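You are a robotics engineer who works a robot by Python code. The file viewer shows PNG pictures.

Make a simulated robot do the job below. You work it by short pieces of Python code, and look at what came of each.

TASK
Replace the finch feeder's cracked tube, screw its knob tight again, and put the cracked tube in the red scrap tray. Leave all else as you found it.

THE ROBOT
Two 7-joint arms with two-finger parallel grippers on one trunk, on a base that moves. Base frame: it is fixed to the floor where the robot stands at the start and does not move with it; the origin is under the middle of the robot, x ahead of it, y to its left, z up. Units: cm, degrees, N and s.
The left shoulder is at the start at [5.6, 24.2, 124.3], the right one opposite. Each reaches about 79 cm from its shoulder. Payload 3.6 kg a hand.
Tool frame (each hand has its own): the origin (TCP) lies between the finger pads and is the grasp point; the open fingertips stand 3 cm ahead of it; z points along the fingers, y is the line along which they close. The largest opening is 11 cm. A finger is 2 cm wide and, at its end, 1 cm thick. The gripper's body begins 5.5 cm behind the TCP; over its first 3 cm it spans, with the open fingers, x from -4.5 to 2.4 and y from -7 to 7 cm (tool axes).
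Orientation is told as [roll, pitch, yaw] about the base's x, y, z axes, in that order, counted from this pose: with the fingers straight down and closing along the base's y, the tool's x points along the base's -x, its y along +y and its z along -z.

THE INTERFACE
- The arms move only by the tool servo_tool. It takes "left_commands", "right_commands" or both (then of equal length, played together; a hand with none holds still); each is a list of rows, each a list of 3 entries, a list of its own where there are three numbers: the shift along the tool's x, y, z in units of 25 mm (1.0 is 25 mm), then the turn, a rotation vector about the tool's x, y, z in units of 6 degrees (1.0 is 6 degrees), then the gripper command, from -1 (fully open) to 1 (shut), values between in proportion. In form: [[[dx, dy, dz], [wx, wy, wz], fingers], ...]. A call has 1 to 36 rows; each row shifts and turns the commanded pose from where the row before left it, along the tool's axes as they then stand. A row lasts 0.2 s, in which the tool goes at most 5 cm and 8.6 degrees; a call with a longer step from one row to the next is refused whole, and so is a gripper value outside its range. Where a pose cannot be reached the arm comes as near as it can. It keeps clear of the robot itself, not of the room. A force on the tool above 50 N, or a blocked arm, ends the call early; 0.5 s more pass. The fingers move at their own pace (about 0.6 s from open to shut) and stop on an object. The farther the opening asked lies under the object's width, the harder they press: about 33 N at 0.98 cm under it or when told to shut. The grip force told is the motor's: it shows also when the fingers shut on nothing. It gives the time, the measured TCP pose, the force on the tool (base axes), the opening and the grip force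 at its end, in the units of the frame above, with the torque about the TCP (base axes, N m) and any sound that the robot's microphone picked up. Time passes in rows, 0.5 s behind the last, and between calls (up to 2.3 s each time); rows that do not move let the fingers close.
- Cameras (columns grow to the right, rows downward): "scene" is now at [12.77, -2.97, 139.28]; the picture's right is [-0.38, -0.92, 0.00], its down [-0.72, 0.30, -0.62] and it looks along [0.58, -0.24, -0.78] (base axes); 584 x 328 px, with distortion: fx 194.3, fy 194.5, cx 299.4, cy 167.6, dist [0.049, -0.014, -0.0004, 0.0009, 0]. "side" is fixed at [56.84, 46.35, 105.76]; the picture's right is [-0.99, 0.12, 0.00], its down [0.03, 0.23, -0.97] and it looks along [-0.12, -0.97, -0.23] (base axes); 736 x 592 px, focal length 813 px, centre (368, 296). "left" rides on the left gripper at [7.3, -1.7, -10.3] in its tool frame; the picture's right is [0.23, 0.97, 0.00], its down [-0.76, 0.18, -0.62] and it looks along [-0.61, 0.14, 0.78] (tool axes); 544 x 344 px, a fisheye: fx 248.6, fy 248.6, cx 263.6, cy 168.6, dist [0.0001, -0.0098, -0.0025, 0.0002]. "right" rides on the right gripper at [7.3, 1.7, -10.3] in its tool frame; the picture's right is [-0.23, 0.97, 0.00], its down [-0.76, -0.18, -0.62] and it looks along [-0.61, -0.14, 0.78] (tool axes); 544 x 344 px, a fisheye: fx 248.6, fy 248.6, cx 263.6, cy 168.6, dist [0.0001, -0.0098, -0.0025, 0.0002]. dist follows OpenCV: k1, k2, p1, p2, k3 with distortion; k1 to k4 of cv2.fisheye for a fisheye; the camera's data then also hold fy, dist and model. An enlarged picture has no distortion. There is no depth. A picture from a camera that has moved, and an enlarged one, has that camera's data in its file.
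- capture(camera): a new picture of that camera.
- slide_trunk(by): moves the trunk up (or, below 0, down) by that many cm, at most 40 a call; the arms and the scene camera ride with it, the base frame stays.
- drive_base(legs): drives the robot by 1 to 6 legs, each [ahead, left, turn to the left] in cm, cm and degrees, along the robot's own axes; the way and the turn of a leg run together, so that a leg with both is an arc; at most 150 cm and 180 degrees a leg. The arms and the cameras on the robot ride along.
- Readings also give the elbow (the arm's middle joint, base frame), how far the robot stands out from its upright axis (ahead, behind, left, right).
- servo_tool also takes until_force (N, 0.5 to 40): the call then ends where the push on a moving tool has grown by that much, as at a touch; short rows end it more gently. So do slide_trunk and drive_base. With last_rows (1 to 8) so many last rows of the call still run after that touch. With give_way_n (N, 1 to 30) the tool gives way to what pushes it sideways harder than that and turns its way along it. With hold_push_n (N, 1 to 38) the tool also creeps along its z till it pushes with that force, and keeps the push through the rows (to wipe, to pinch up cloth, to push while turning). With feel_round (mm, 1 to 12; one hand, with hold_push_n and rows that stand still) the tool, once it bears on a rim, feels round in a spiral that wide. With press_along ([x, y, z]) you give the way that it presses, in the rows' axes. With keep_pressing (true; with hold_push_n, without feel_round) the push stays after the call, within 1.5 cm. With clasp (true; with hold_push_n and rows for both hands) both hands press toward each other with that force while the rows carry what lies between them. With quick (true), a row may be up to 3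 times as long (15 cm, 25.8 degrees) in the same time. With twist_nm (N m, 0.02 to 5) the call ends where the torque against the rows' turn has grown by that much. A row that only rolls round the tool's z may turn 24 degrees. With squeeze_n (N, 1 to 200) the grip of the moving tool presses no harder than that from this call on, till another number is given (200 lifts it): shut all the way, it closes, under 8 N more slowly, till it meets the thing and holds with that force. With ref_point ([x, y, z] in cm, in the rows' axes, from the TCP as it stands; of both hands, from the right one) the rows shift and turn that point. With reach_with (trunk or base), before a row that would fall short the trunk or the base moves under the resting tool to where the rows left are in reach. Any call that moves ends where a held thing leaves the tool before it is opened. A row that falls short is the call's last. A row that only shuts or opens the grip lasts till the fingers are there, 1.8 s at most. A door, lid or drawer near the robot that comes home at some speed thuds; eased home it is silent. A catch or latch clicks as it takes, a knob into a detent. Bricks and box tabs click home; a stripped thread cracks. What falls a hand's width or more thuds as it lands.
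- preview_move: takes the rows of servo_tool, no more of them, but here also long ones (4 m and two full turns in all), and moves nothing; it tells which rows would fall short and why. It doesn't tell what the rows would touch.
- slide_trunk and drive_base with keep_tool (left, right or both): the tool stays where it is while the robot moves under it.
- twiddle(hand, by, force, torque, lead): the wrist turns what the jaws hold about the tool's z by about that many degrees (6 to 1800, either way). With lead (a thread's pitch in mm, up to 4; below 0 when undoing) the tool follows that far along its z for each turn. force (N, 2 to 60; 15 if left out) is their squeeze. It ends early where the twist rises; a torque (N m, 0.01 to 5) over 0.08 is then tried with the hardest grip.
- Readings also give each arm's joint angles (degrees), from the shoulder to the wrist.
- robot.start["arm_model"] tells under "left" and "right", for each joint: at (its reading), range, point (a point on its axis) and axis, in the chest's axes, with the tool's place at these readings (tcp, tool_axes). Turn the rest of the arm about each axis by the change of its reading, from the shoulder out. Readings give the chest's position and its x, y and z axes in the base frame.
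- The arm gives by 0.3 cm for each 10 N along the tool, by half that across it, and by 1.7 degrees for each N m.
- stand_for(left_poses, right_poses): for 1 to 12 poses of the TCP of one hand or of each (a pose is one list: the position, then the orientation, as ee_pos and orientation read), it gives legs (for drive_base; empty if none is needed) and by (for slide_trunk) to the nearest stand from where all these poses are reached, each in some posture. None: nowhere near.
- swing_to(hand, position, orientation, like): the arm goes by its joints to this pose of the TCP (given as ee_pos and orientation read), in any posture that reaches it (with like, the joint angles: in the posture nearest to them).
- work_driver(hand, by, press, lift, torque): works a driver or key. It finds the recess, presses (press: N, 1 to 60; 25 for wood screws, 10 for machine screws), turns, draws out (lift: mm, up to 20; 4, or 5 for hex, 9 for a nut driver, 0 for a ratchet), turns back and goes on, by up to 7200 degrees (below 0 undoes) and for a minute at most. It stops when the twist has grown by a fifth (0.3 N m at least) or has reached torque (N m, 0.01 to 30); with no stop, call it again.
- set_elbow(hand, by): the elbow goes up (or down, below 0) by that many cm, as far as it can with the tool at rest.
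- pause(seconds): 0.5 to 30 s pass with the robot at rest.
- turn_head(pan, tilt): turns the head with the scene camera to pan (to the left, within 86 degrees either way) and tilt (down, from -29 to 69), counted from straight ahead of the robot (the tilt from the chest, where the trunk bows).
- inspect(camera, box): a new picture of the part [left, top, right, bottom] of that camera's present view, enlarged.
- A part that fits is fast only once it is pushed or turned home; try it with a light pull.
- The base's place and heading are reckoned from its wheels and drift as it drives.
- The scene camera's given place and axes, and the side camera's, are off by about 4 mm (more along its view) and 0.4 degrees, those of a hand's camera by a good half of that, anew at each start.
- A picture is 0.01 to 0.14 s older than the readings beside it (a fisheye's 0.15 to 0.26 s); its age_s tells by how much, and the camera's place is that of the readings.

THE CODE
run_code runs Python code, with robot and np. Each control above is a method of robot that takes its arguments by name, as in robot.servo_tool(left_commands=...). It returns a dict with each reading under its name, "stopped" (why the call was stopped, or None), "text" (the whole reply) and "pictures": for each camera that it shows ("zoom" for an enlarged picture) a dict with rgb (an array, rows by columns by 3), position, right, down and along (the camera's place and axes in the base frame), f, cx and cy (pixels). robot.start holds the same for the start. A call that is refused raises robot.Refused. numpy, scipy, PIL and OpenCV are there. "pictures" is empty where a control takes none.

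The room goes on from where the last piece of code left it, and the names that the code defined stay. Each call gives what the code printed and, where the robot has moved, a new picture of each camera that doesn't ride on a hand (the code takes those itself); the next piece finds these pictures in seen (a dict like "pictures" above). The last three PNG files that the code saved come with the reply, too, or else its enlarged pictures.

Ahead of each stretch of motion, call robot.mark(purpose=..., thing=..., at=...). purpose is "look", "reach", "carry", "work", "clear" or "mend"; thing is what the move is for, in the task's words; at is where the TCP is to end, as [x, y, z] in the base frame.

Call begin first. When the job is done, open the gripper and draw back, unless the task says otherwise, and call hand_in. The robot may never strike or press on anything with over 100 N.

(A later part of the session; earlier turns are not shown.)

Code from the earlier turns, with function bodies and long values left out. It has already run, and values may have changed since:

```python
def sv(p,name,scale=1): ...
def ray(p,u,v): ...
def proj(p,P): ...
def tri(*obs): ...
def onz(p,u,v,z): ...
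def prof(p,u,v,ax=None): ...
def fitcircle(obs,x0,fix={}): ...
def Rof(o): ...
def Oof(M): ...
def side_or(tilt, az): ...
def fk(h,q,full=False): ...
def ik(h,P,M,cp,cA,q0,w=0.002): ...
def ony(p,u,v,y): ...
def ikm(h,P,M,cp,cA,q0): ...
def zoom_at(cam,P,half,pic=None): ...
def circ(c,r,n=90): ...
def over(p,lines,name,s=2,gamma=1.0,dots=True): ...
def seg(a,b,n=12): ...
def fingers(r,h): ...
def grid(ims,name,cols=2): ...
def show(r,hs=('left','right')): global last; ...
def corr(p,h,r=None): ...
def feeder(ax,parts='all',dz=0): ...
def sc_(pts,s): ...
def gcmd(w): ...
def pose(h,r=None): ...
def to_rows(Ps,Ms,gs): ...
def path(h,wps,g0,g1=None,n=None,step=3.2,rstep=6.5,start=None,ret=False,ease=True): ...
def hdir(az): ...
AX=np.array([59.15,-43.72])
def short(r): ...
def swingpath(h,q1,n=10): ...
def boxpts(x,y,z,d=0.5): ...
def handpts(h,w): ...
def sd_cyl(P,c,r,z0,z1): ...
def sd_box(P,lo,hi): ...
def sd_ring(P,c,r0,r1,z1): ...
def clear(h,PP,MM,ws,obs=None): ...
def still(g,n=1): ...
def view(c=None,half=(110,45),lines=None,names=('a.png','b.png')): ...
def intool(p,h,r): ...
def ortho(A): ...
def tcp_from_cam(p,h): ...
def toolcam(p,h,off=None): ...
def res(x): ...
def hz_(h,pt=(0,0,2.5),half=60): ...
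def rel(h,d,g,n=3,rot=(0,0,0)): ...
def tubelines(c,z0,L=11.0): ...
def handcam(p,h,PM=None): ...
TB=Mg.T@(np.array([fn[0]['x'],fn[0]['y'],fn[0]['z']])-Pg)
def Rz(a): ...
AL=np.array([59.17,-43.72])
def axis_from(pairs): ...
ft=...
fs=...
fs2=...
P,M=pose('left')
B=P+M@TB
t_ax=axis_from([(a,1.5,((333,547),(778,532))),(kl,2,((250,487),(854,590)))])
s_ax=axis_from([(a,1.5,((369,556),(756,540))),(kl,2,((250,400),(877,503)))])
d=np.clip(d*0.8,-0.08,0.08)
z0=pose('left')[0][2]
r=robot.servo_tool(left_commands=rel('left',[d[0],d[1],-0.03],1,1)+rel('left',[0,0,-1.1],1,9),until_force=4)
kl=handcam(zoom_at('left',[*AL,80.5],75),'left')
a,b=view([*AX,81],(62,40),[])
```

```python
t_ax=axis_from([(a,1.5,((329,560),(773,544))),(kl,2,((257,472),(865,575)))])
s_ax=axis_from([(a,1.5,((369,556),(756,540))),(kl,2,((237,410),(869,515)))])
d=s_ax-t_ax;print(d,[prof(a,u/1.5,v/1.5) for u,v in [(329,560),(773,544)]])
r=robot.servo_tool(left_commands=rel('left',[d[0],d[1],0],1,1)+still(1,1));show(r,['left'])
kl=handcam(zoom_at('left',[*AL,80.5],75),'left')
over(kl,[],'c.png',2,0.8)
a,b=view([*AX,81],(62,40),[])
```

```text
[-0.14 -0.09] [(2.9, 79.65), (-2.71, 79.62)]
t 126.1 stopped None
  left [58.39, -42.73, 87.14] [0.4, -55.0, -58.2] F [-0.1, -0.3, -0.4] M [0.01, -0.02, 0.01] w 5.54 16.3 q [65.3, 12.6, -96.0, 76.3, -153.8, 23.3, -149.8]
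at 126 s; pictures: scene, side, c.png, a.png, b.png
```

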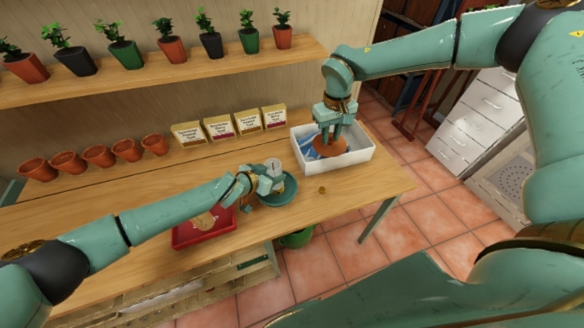

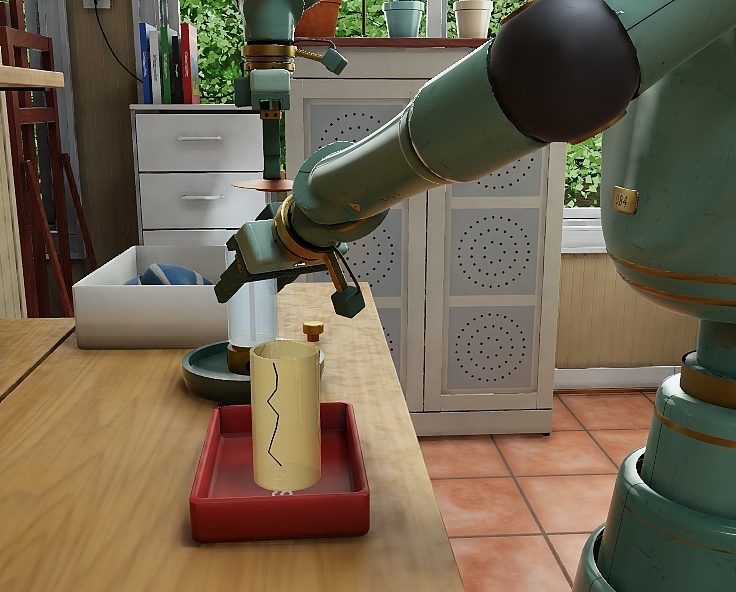

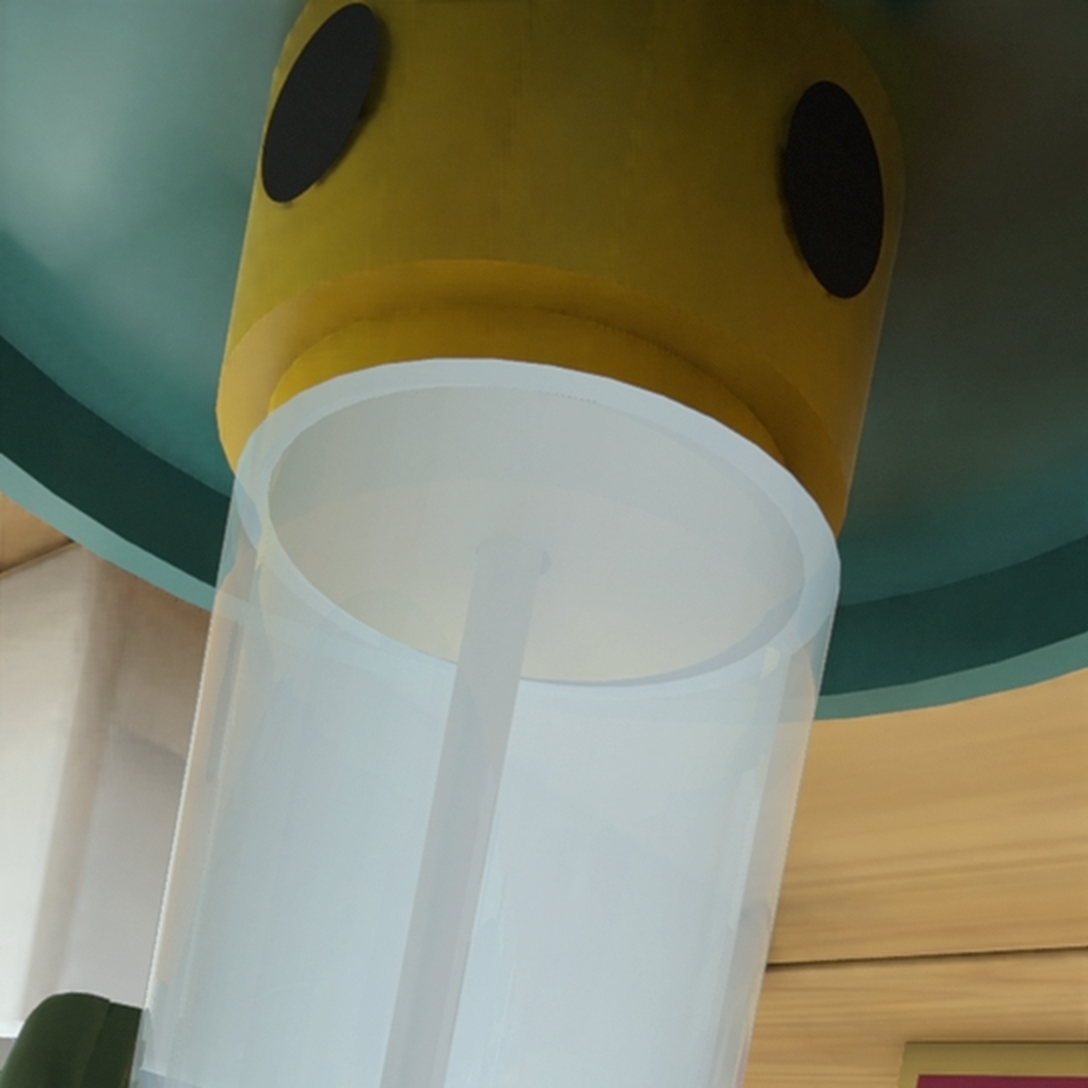

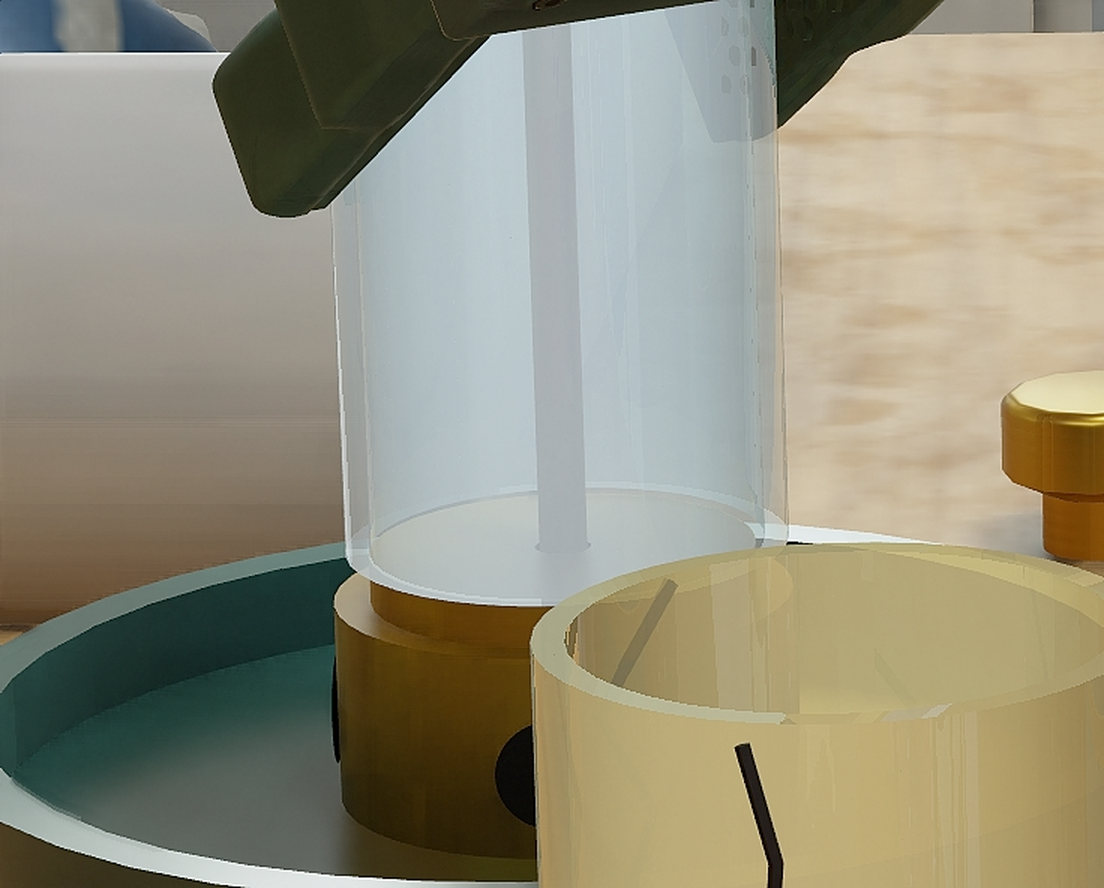

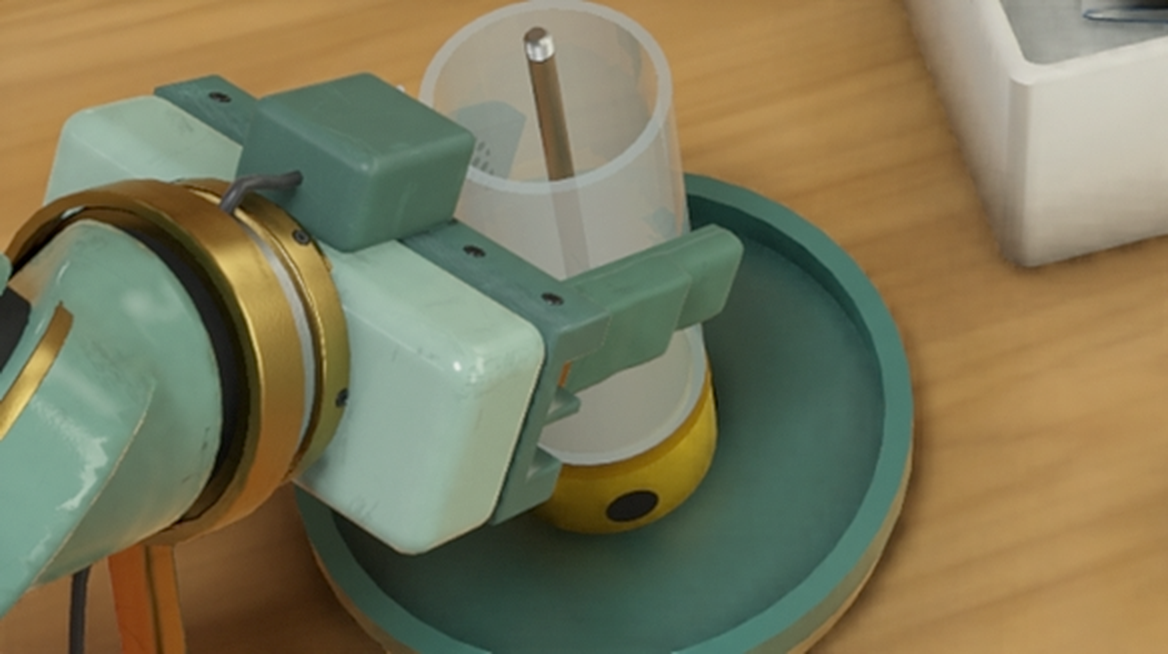

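```python
r=robot.servo_tool(left_commands=rel('left',[0,0,-1.1],1,8),until_force=6);show(r,['left'])
kl=handcam(zoom_at('left',[*AL,80.5],75),'left')
over(kl,[],'c.png',2,0.8)
a,b=view([*AX,81],(62,40),[])
```

```text
t 127.4 stopped stopped in row 4 (left hand): the force on the tool changed by as much as was asked; the commanded pose now lies on the row's line, as far along as the tool got
  left [58.32, -42.63, 87.09] [0.9, -55.4, -58.6] F [0.2, 0.1, 1.6] M [-0.03, -0.05, -0.04] w 5.54 16.7 q [64.5, 12.8, -95.3, 76.5, -155.1, 23.1, -149.7]
at 127 s; pictures: scene, side, c.png, a.png, b.png
```

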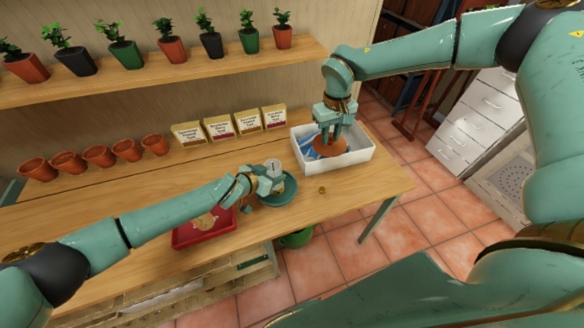

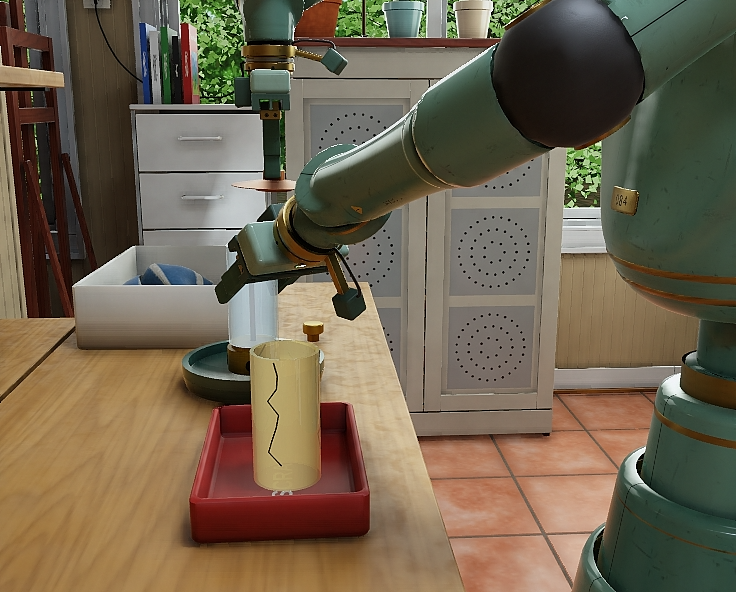

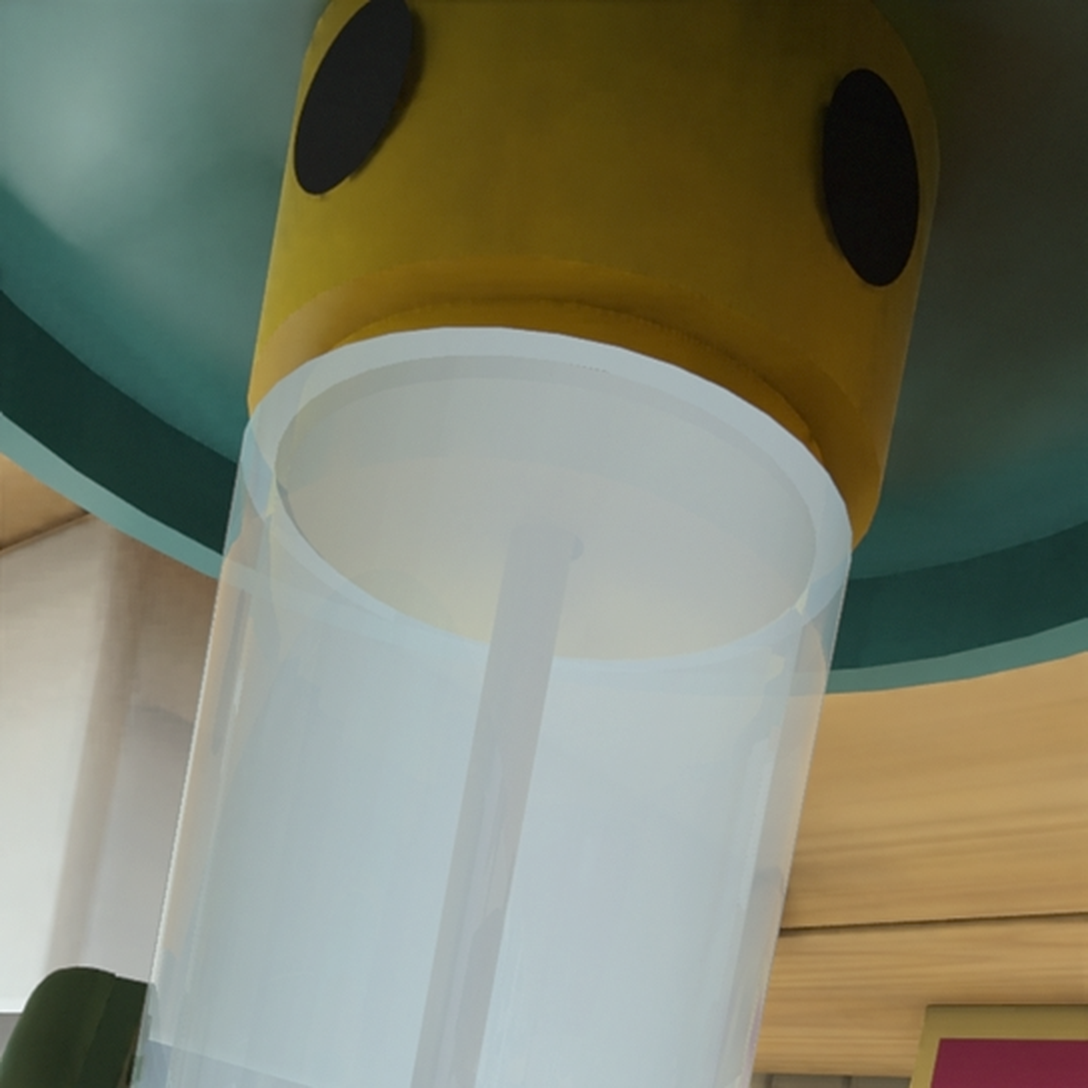

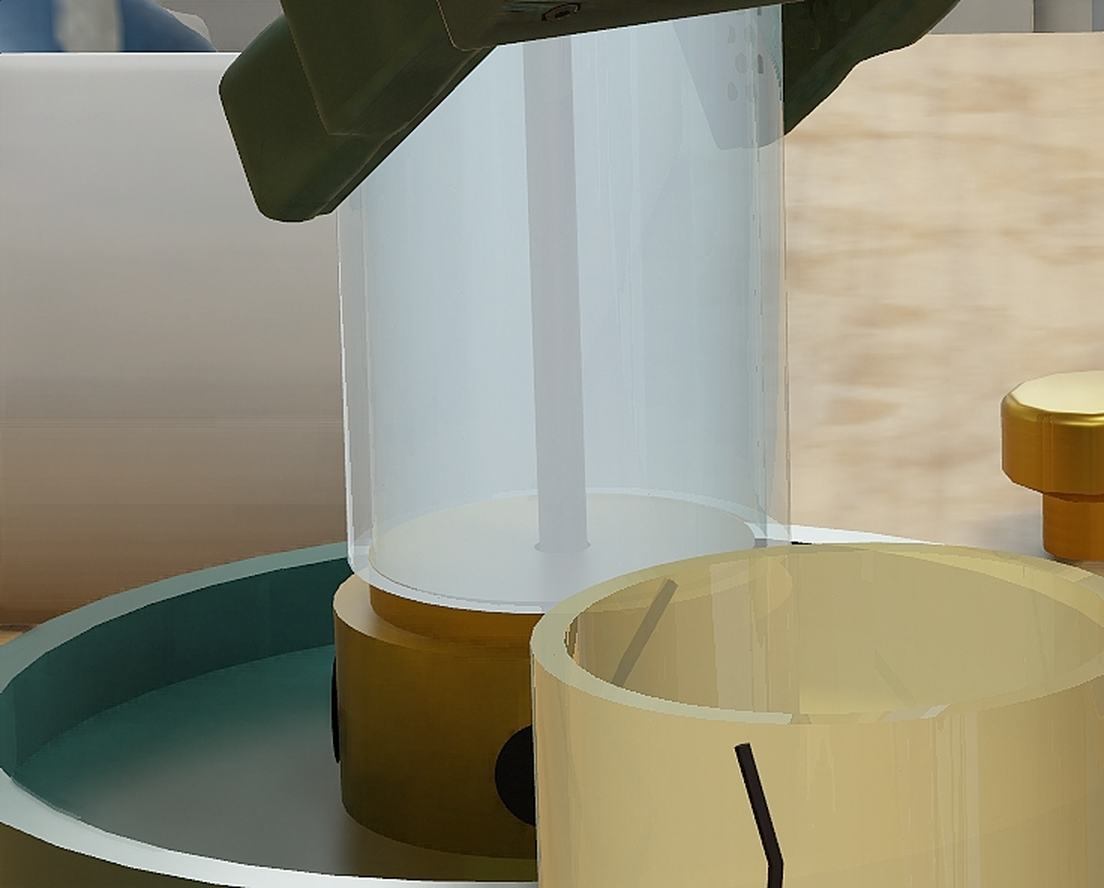

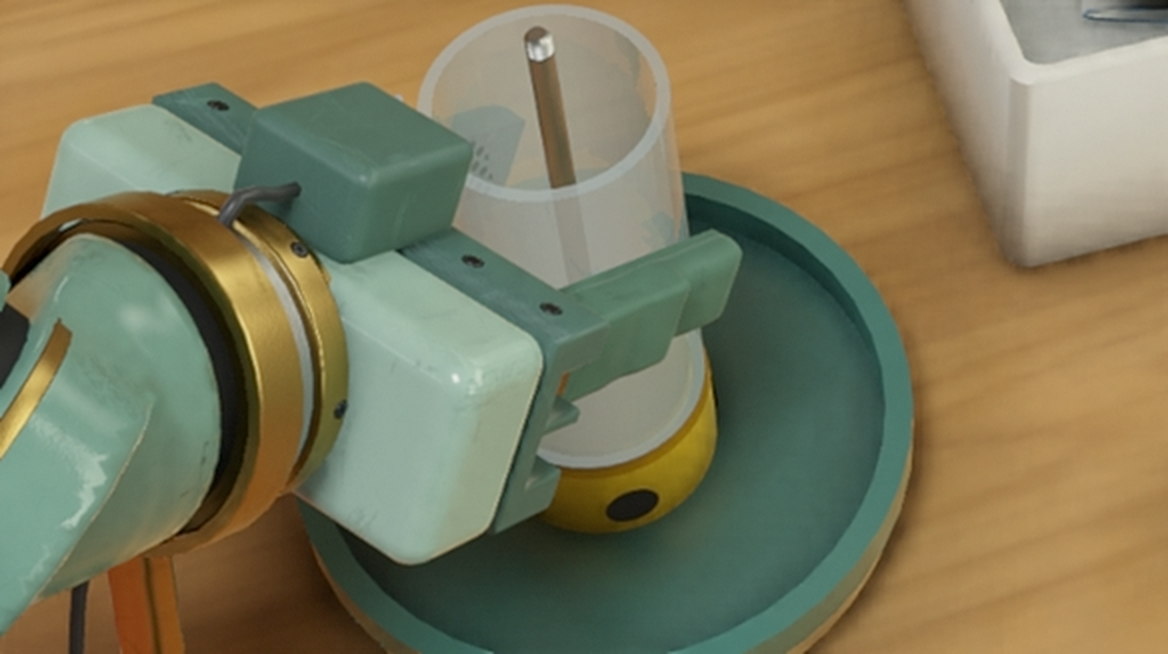

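```python
t_ax=axis_from([(a,1.5,((349,560),(791,545))),(kl,2,((243,445),(852,545)))])
s_ax=axis_from([(a,1.5,((369,556),(756,540))),(kl,2,((248,405),(881,500)))])
d=s_ax-t_ax;print(d)
M=pose('left')[1];dn=(M.T@[0,0,-1]).tolist()
robot.mark(purpose='work',thing='new tube',at=(pose('left')[0]+[d[0],d[1],-0.6]).tolist())
r=robot.servo_tool(left_commands=rel('left',[d[0]*1.4,d[1]*1.4,0],1,6)+still(1,3),hold_push_n=3,press_along=dn);show(r,['left'])
kl=handcam(zoom_at('left',[*AL,80.5],75),'left')
over(kl,[],'c.png',2,0.8)
a,b=view([*AX,81],(62,40),[])
```

```text
[0.1  0.01]
t 129.6 stopped None
  left [58.63, -42.73, 86.44] [0.8, -55.4, -58.5] F [-0.2, 0.5, -0.6] M [0.01, 0.05, 0.01] w 5.54 16.3 q [64.4, 12.3, -95.7, 75.1, -154.4, 22.1, -149.8]
at 130 s; pictures: scene, side, c.png, a.png, b.png
```

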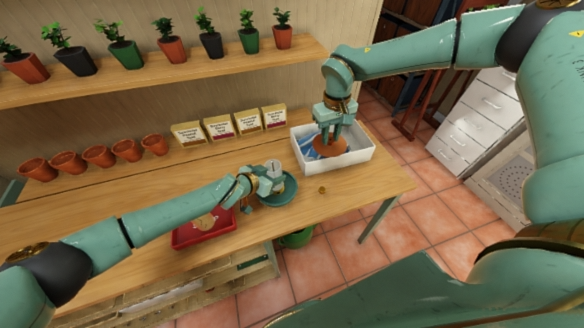

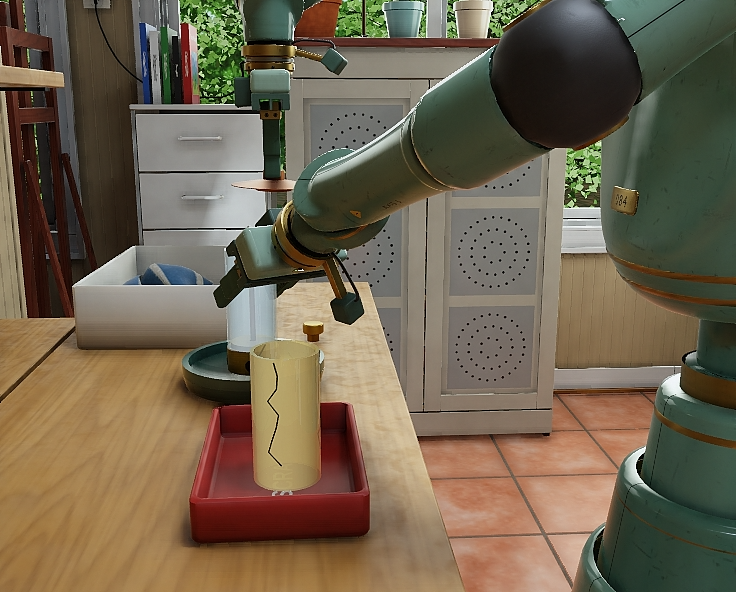

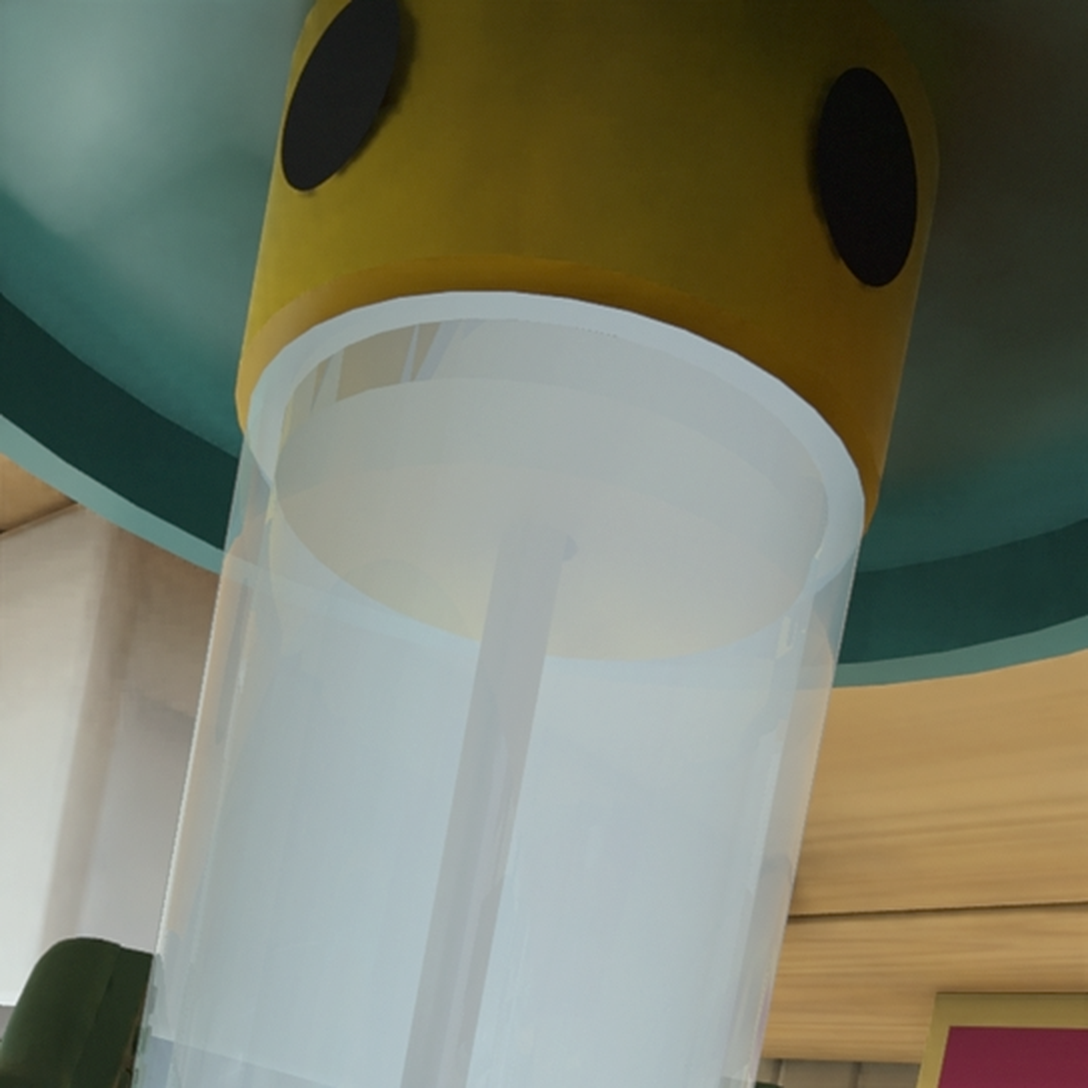

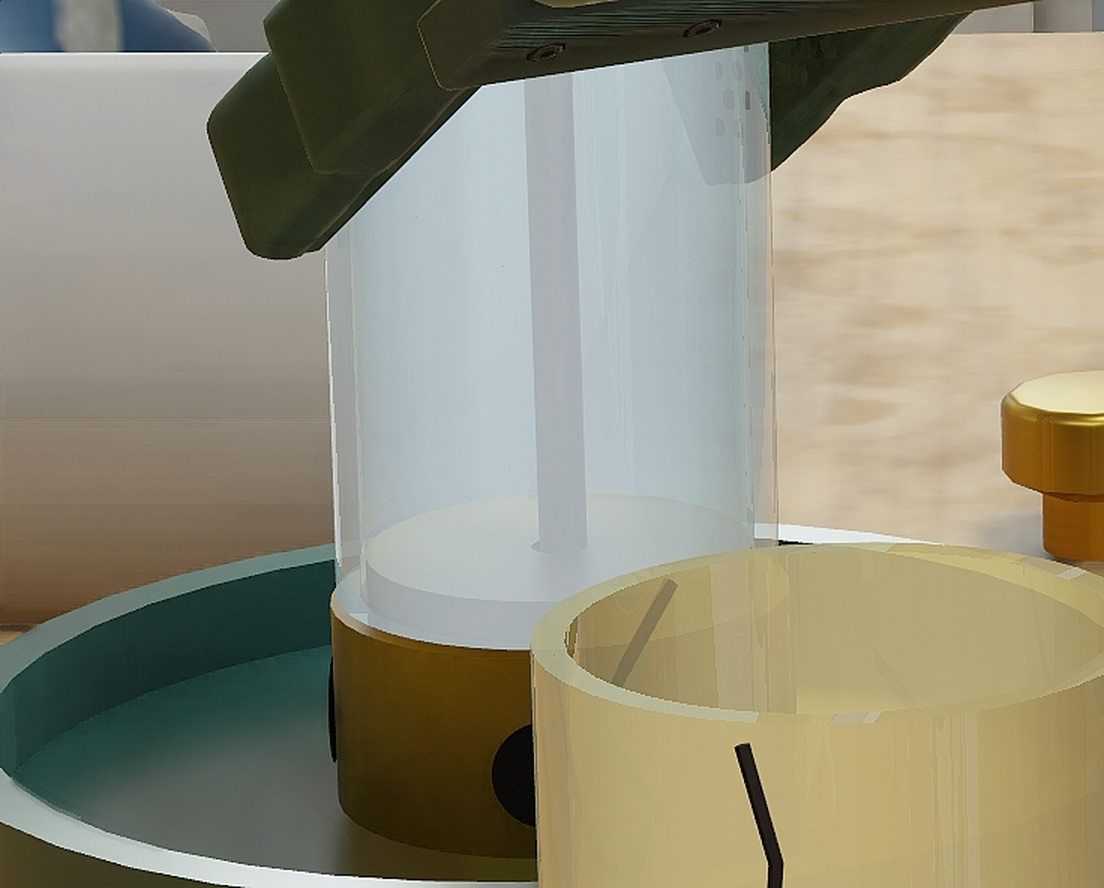

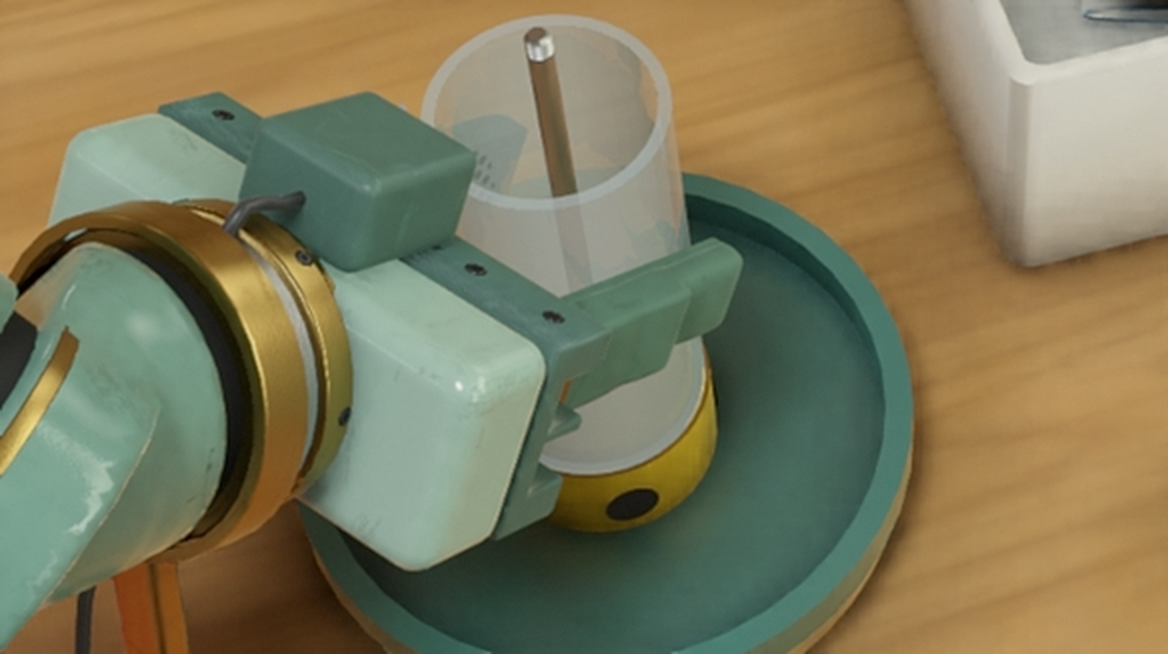

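```python
t_ax=axis_from([(a,1.5,((335,560),(779,545))),(kl,2,((244,430),(862,530)))])
t_ax2=axis_from([(a,1.5,((326,270),(772,200))),(kl,2,((156,940),(760,1060)))])
r_ax=axis_from([(a,1.5,((539,530),(586,530))),(kl,2,((474,700),(540,700)))])
r_ax2=axis_from([(a,1.5,((530,230),(578,230))),(kl,2,((422,1000),(484,1000)))])
print(t_ax-r_ax,t_ax2-r_ax2)
b=zoom_at('scene',[*AX,91],20);sv(b,'b.png',2.5)
```

```text
[0.07 0.02] [0.05 0.02]
at 130 s; pictures: b.png
```

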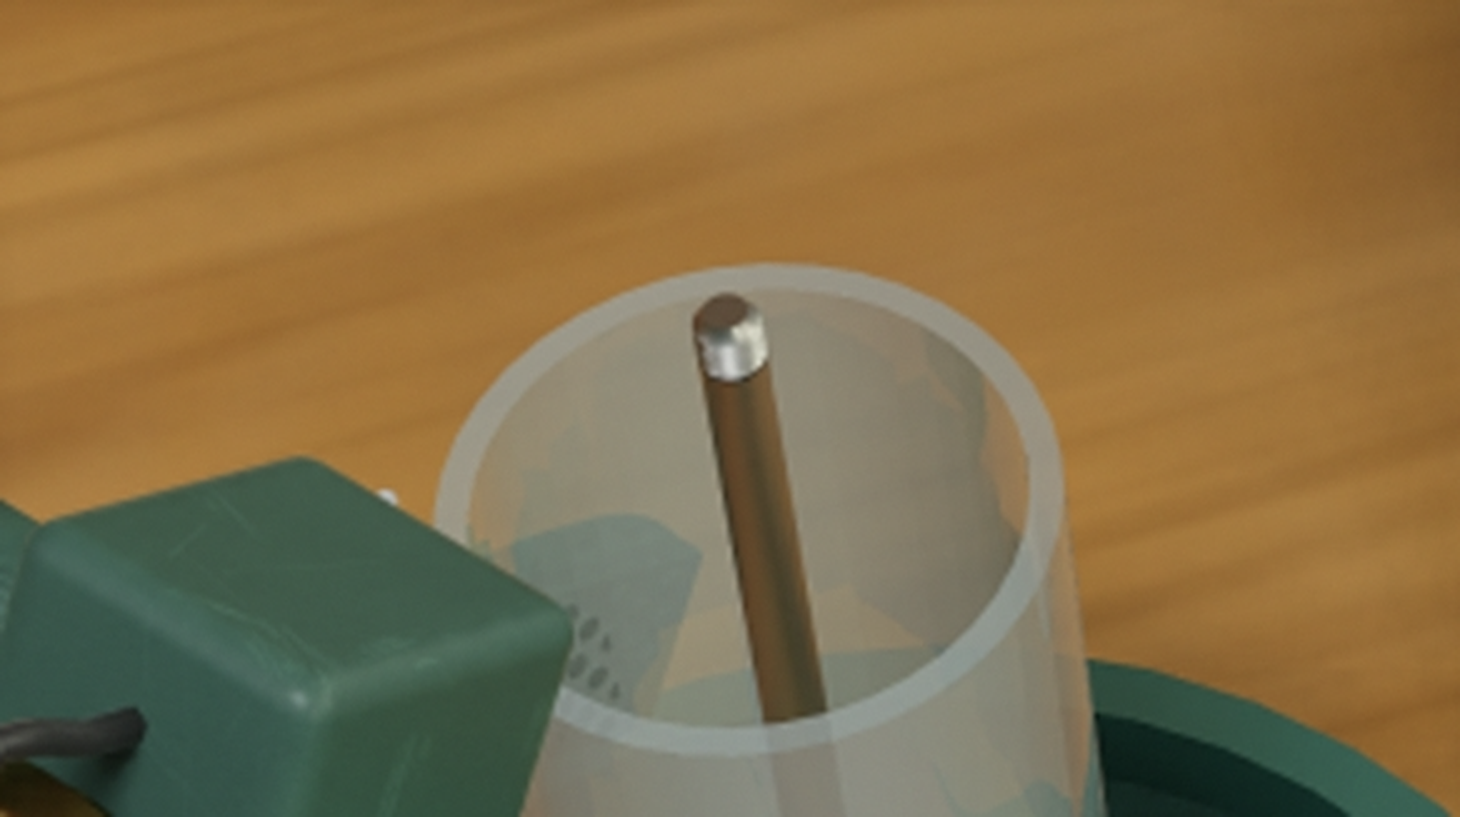

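```python
r=robot.servo_tool(left_commands=rel('left',[-0.03,-0.01,-0.05],1,1)+rel('left',[0,0,-0.5],1,5),until_force=4);show(r,['left'])
kl=handcam(zoom_at('left',[*AL,80.5],75),'left')
over(kl,[],'c.png',2,0.8)
a,b=view([*AX,81],(62,40),[])
```

```text
t 131.0 stopped stopped in row 4 (left hand): the force on the tool changed by as much as was asked; the commanded pose now lies on the row's line, as far along as the tool got
  left [58.54, -42.77, 86.46] [0.7, -55.3, -58.4] F [-0.5, -0.1, -0.7] M [0.02, -0.04, -0.03] w 5.54 15.9 q [64.5, 12.1, -95.9, 74.8, -154.1, 21.9, -149.8]
at 131 s; pictures: scene, side, c.png, a.png, b.png
```

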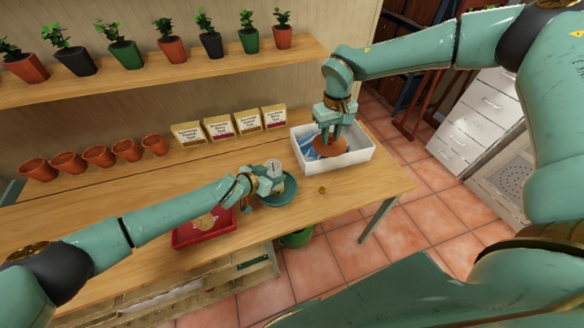

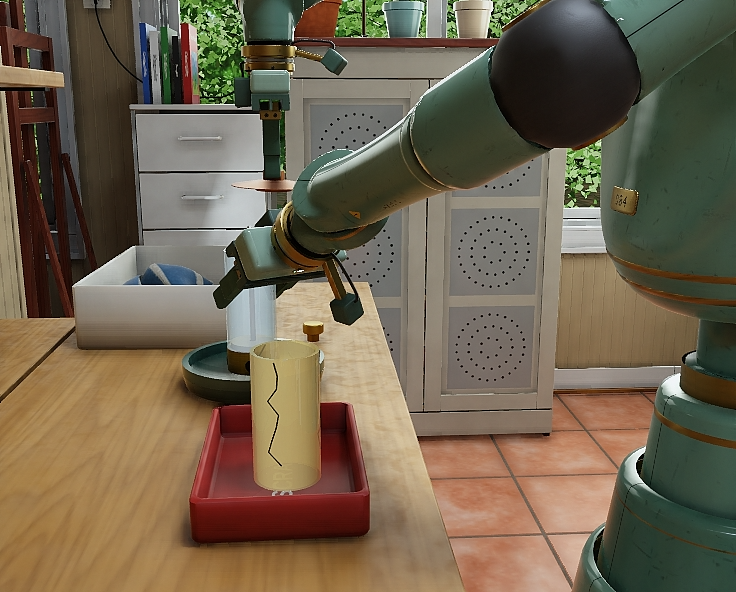

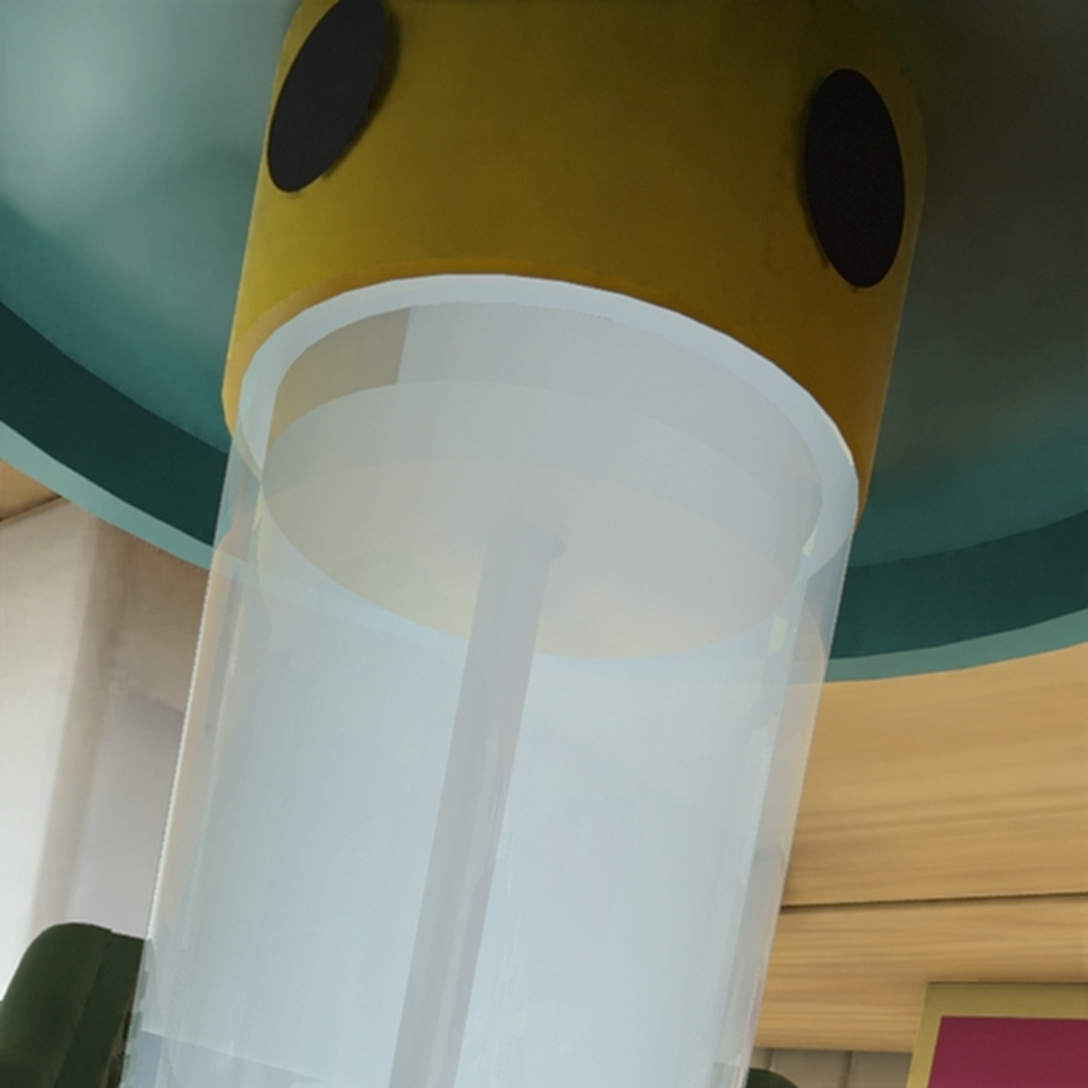

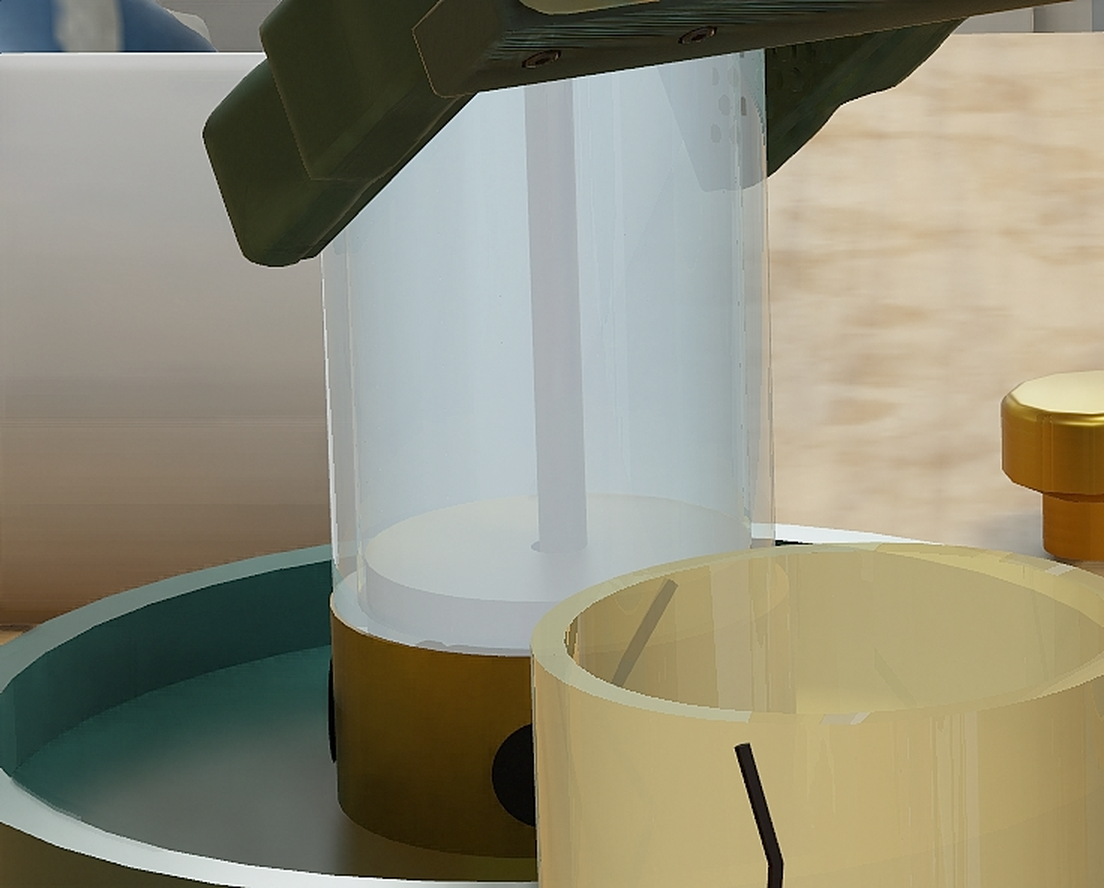

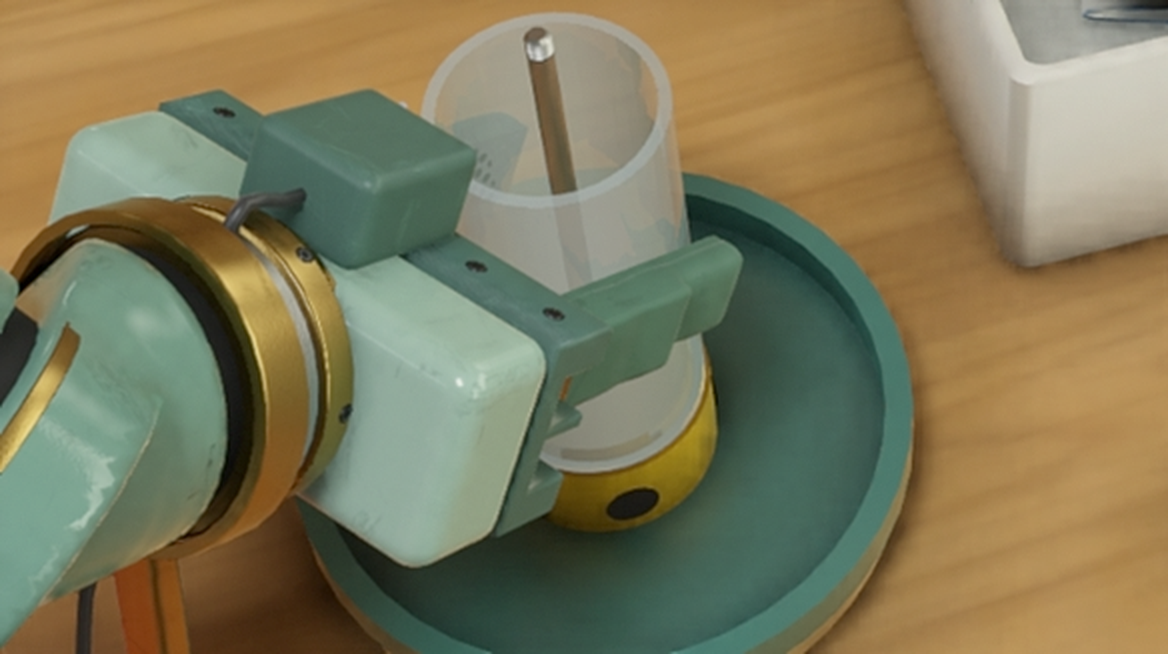

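```python
t_ax=axis_from([(a,1.5,((331,560),(775,545))),(kl,2,((236,405),(858,505)))])
r_ax=axis_from([(a,1.5,((539,530),(586,530))),(kl,2,((459,700),(525,700)))])
d=r_ax-t_ax;print(d)
r=robot.servo_tool(left_commands=rel('left',[d[0]*0.65,d[1]*0.65,0],1,1)+still(1,3));show(r,['left'])
kl=handcam(zoom_at('left',[*AL,80.5],75),'left')
over(kl,[],'c.png',2,0.8)
a,b=view([*AX,81],(62,40),[])
```

```text
[-0.12 -0.02]
t 132.3 stopped None
  left [58.44, -42.69, 86.42] [0.8, -55.4, -58.5] F [0.2, 0.6, -0.8] M [0.04, -0.02, 0.02] w 5.54 15.7 q [64.2, 12.3, -95.6, 75.3, -154.7, 22.3, -149.7]
at 132 s; pictures: scene, side, c.png, a.png, b.png
```

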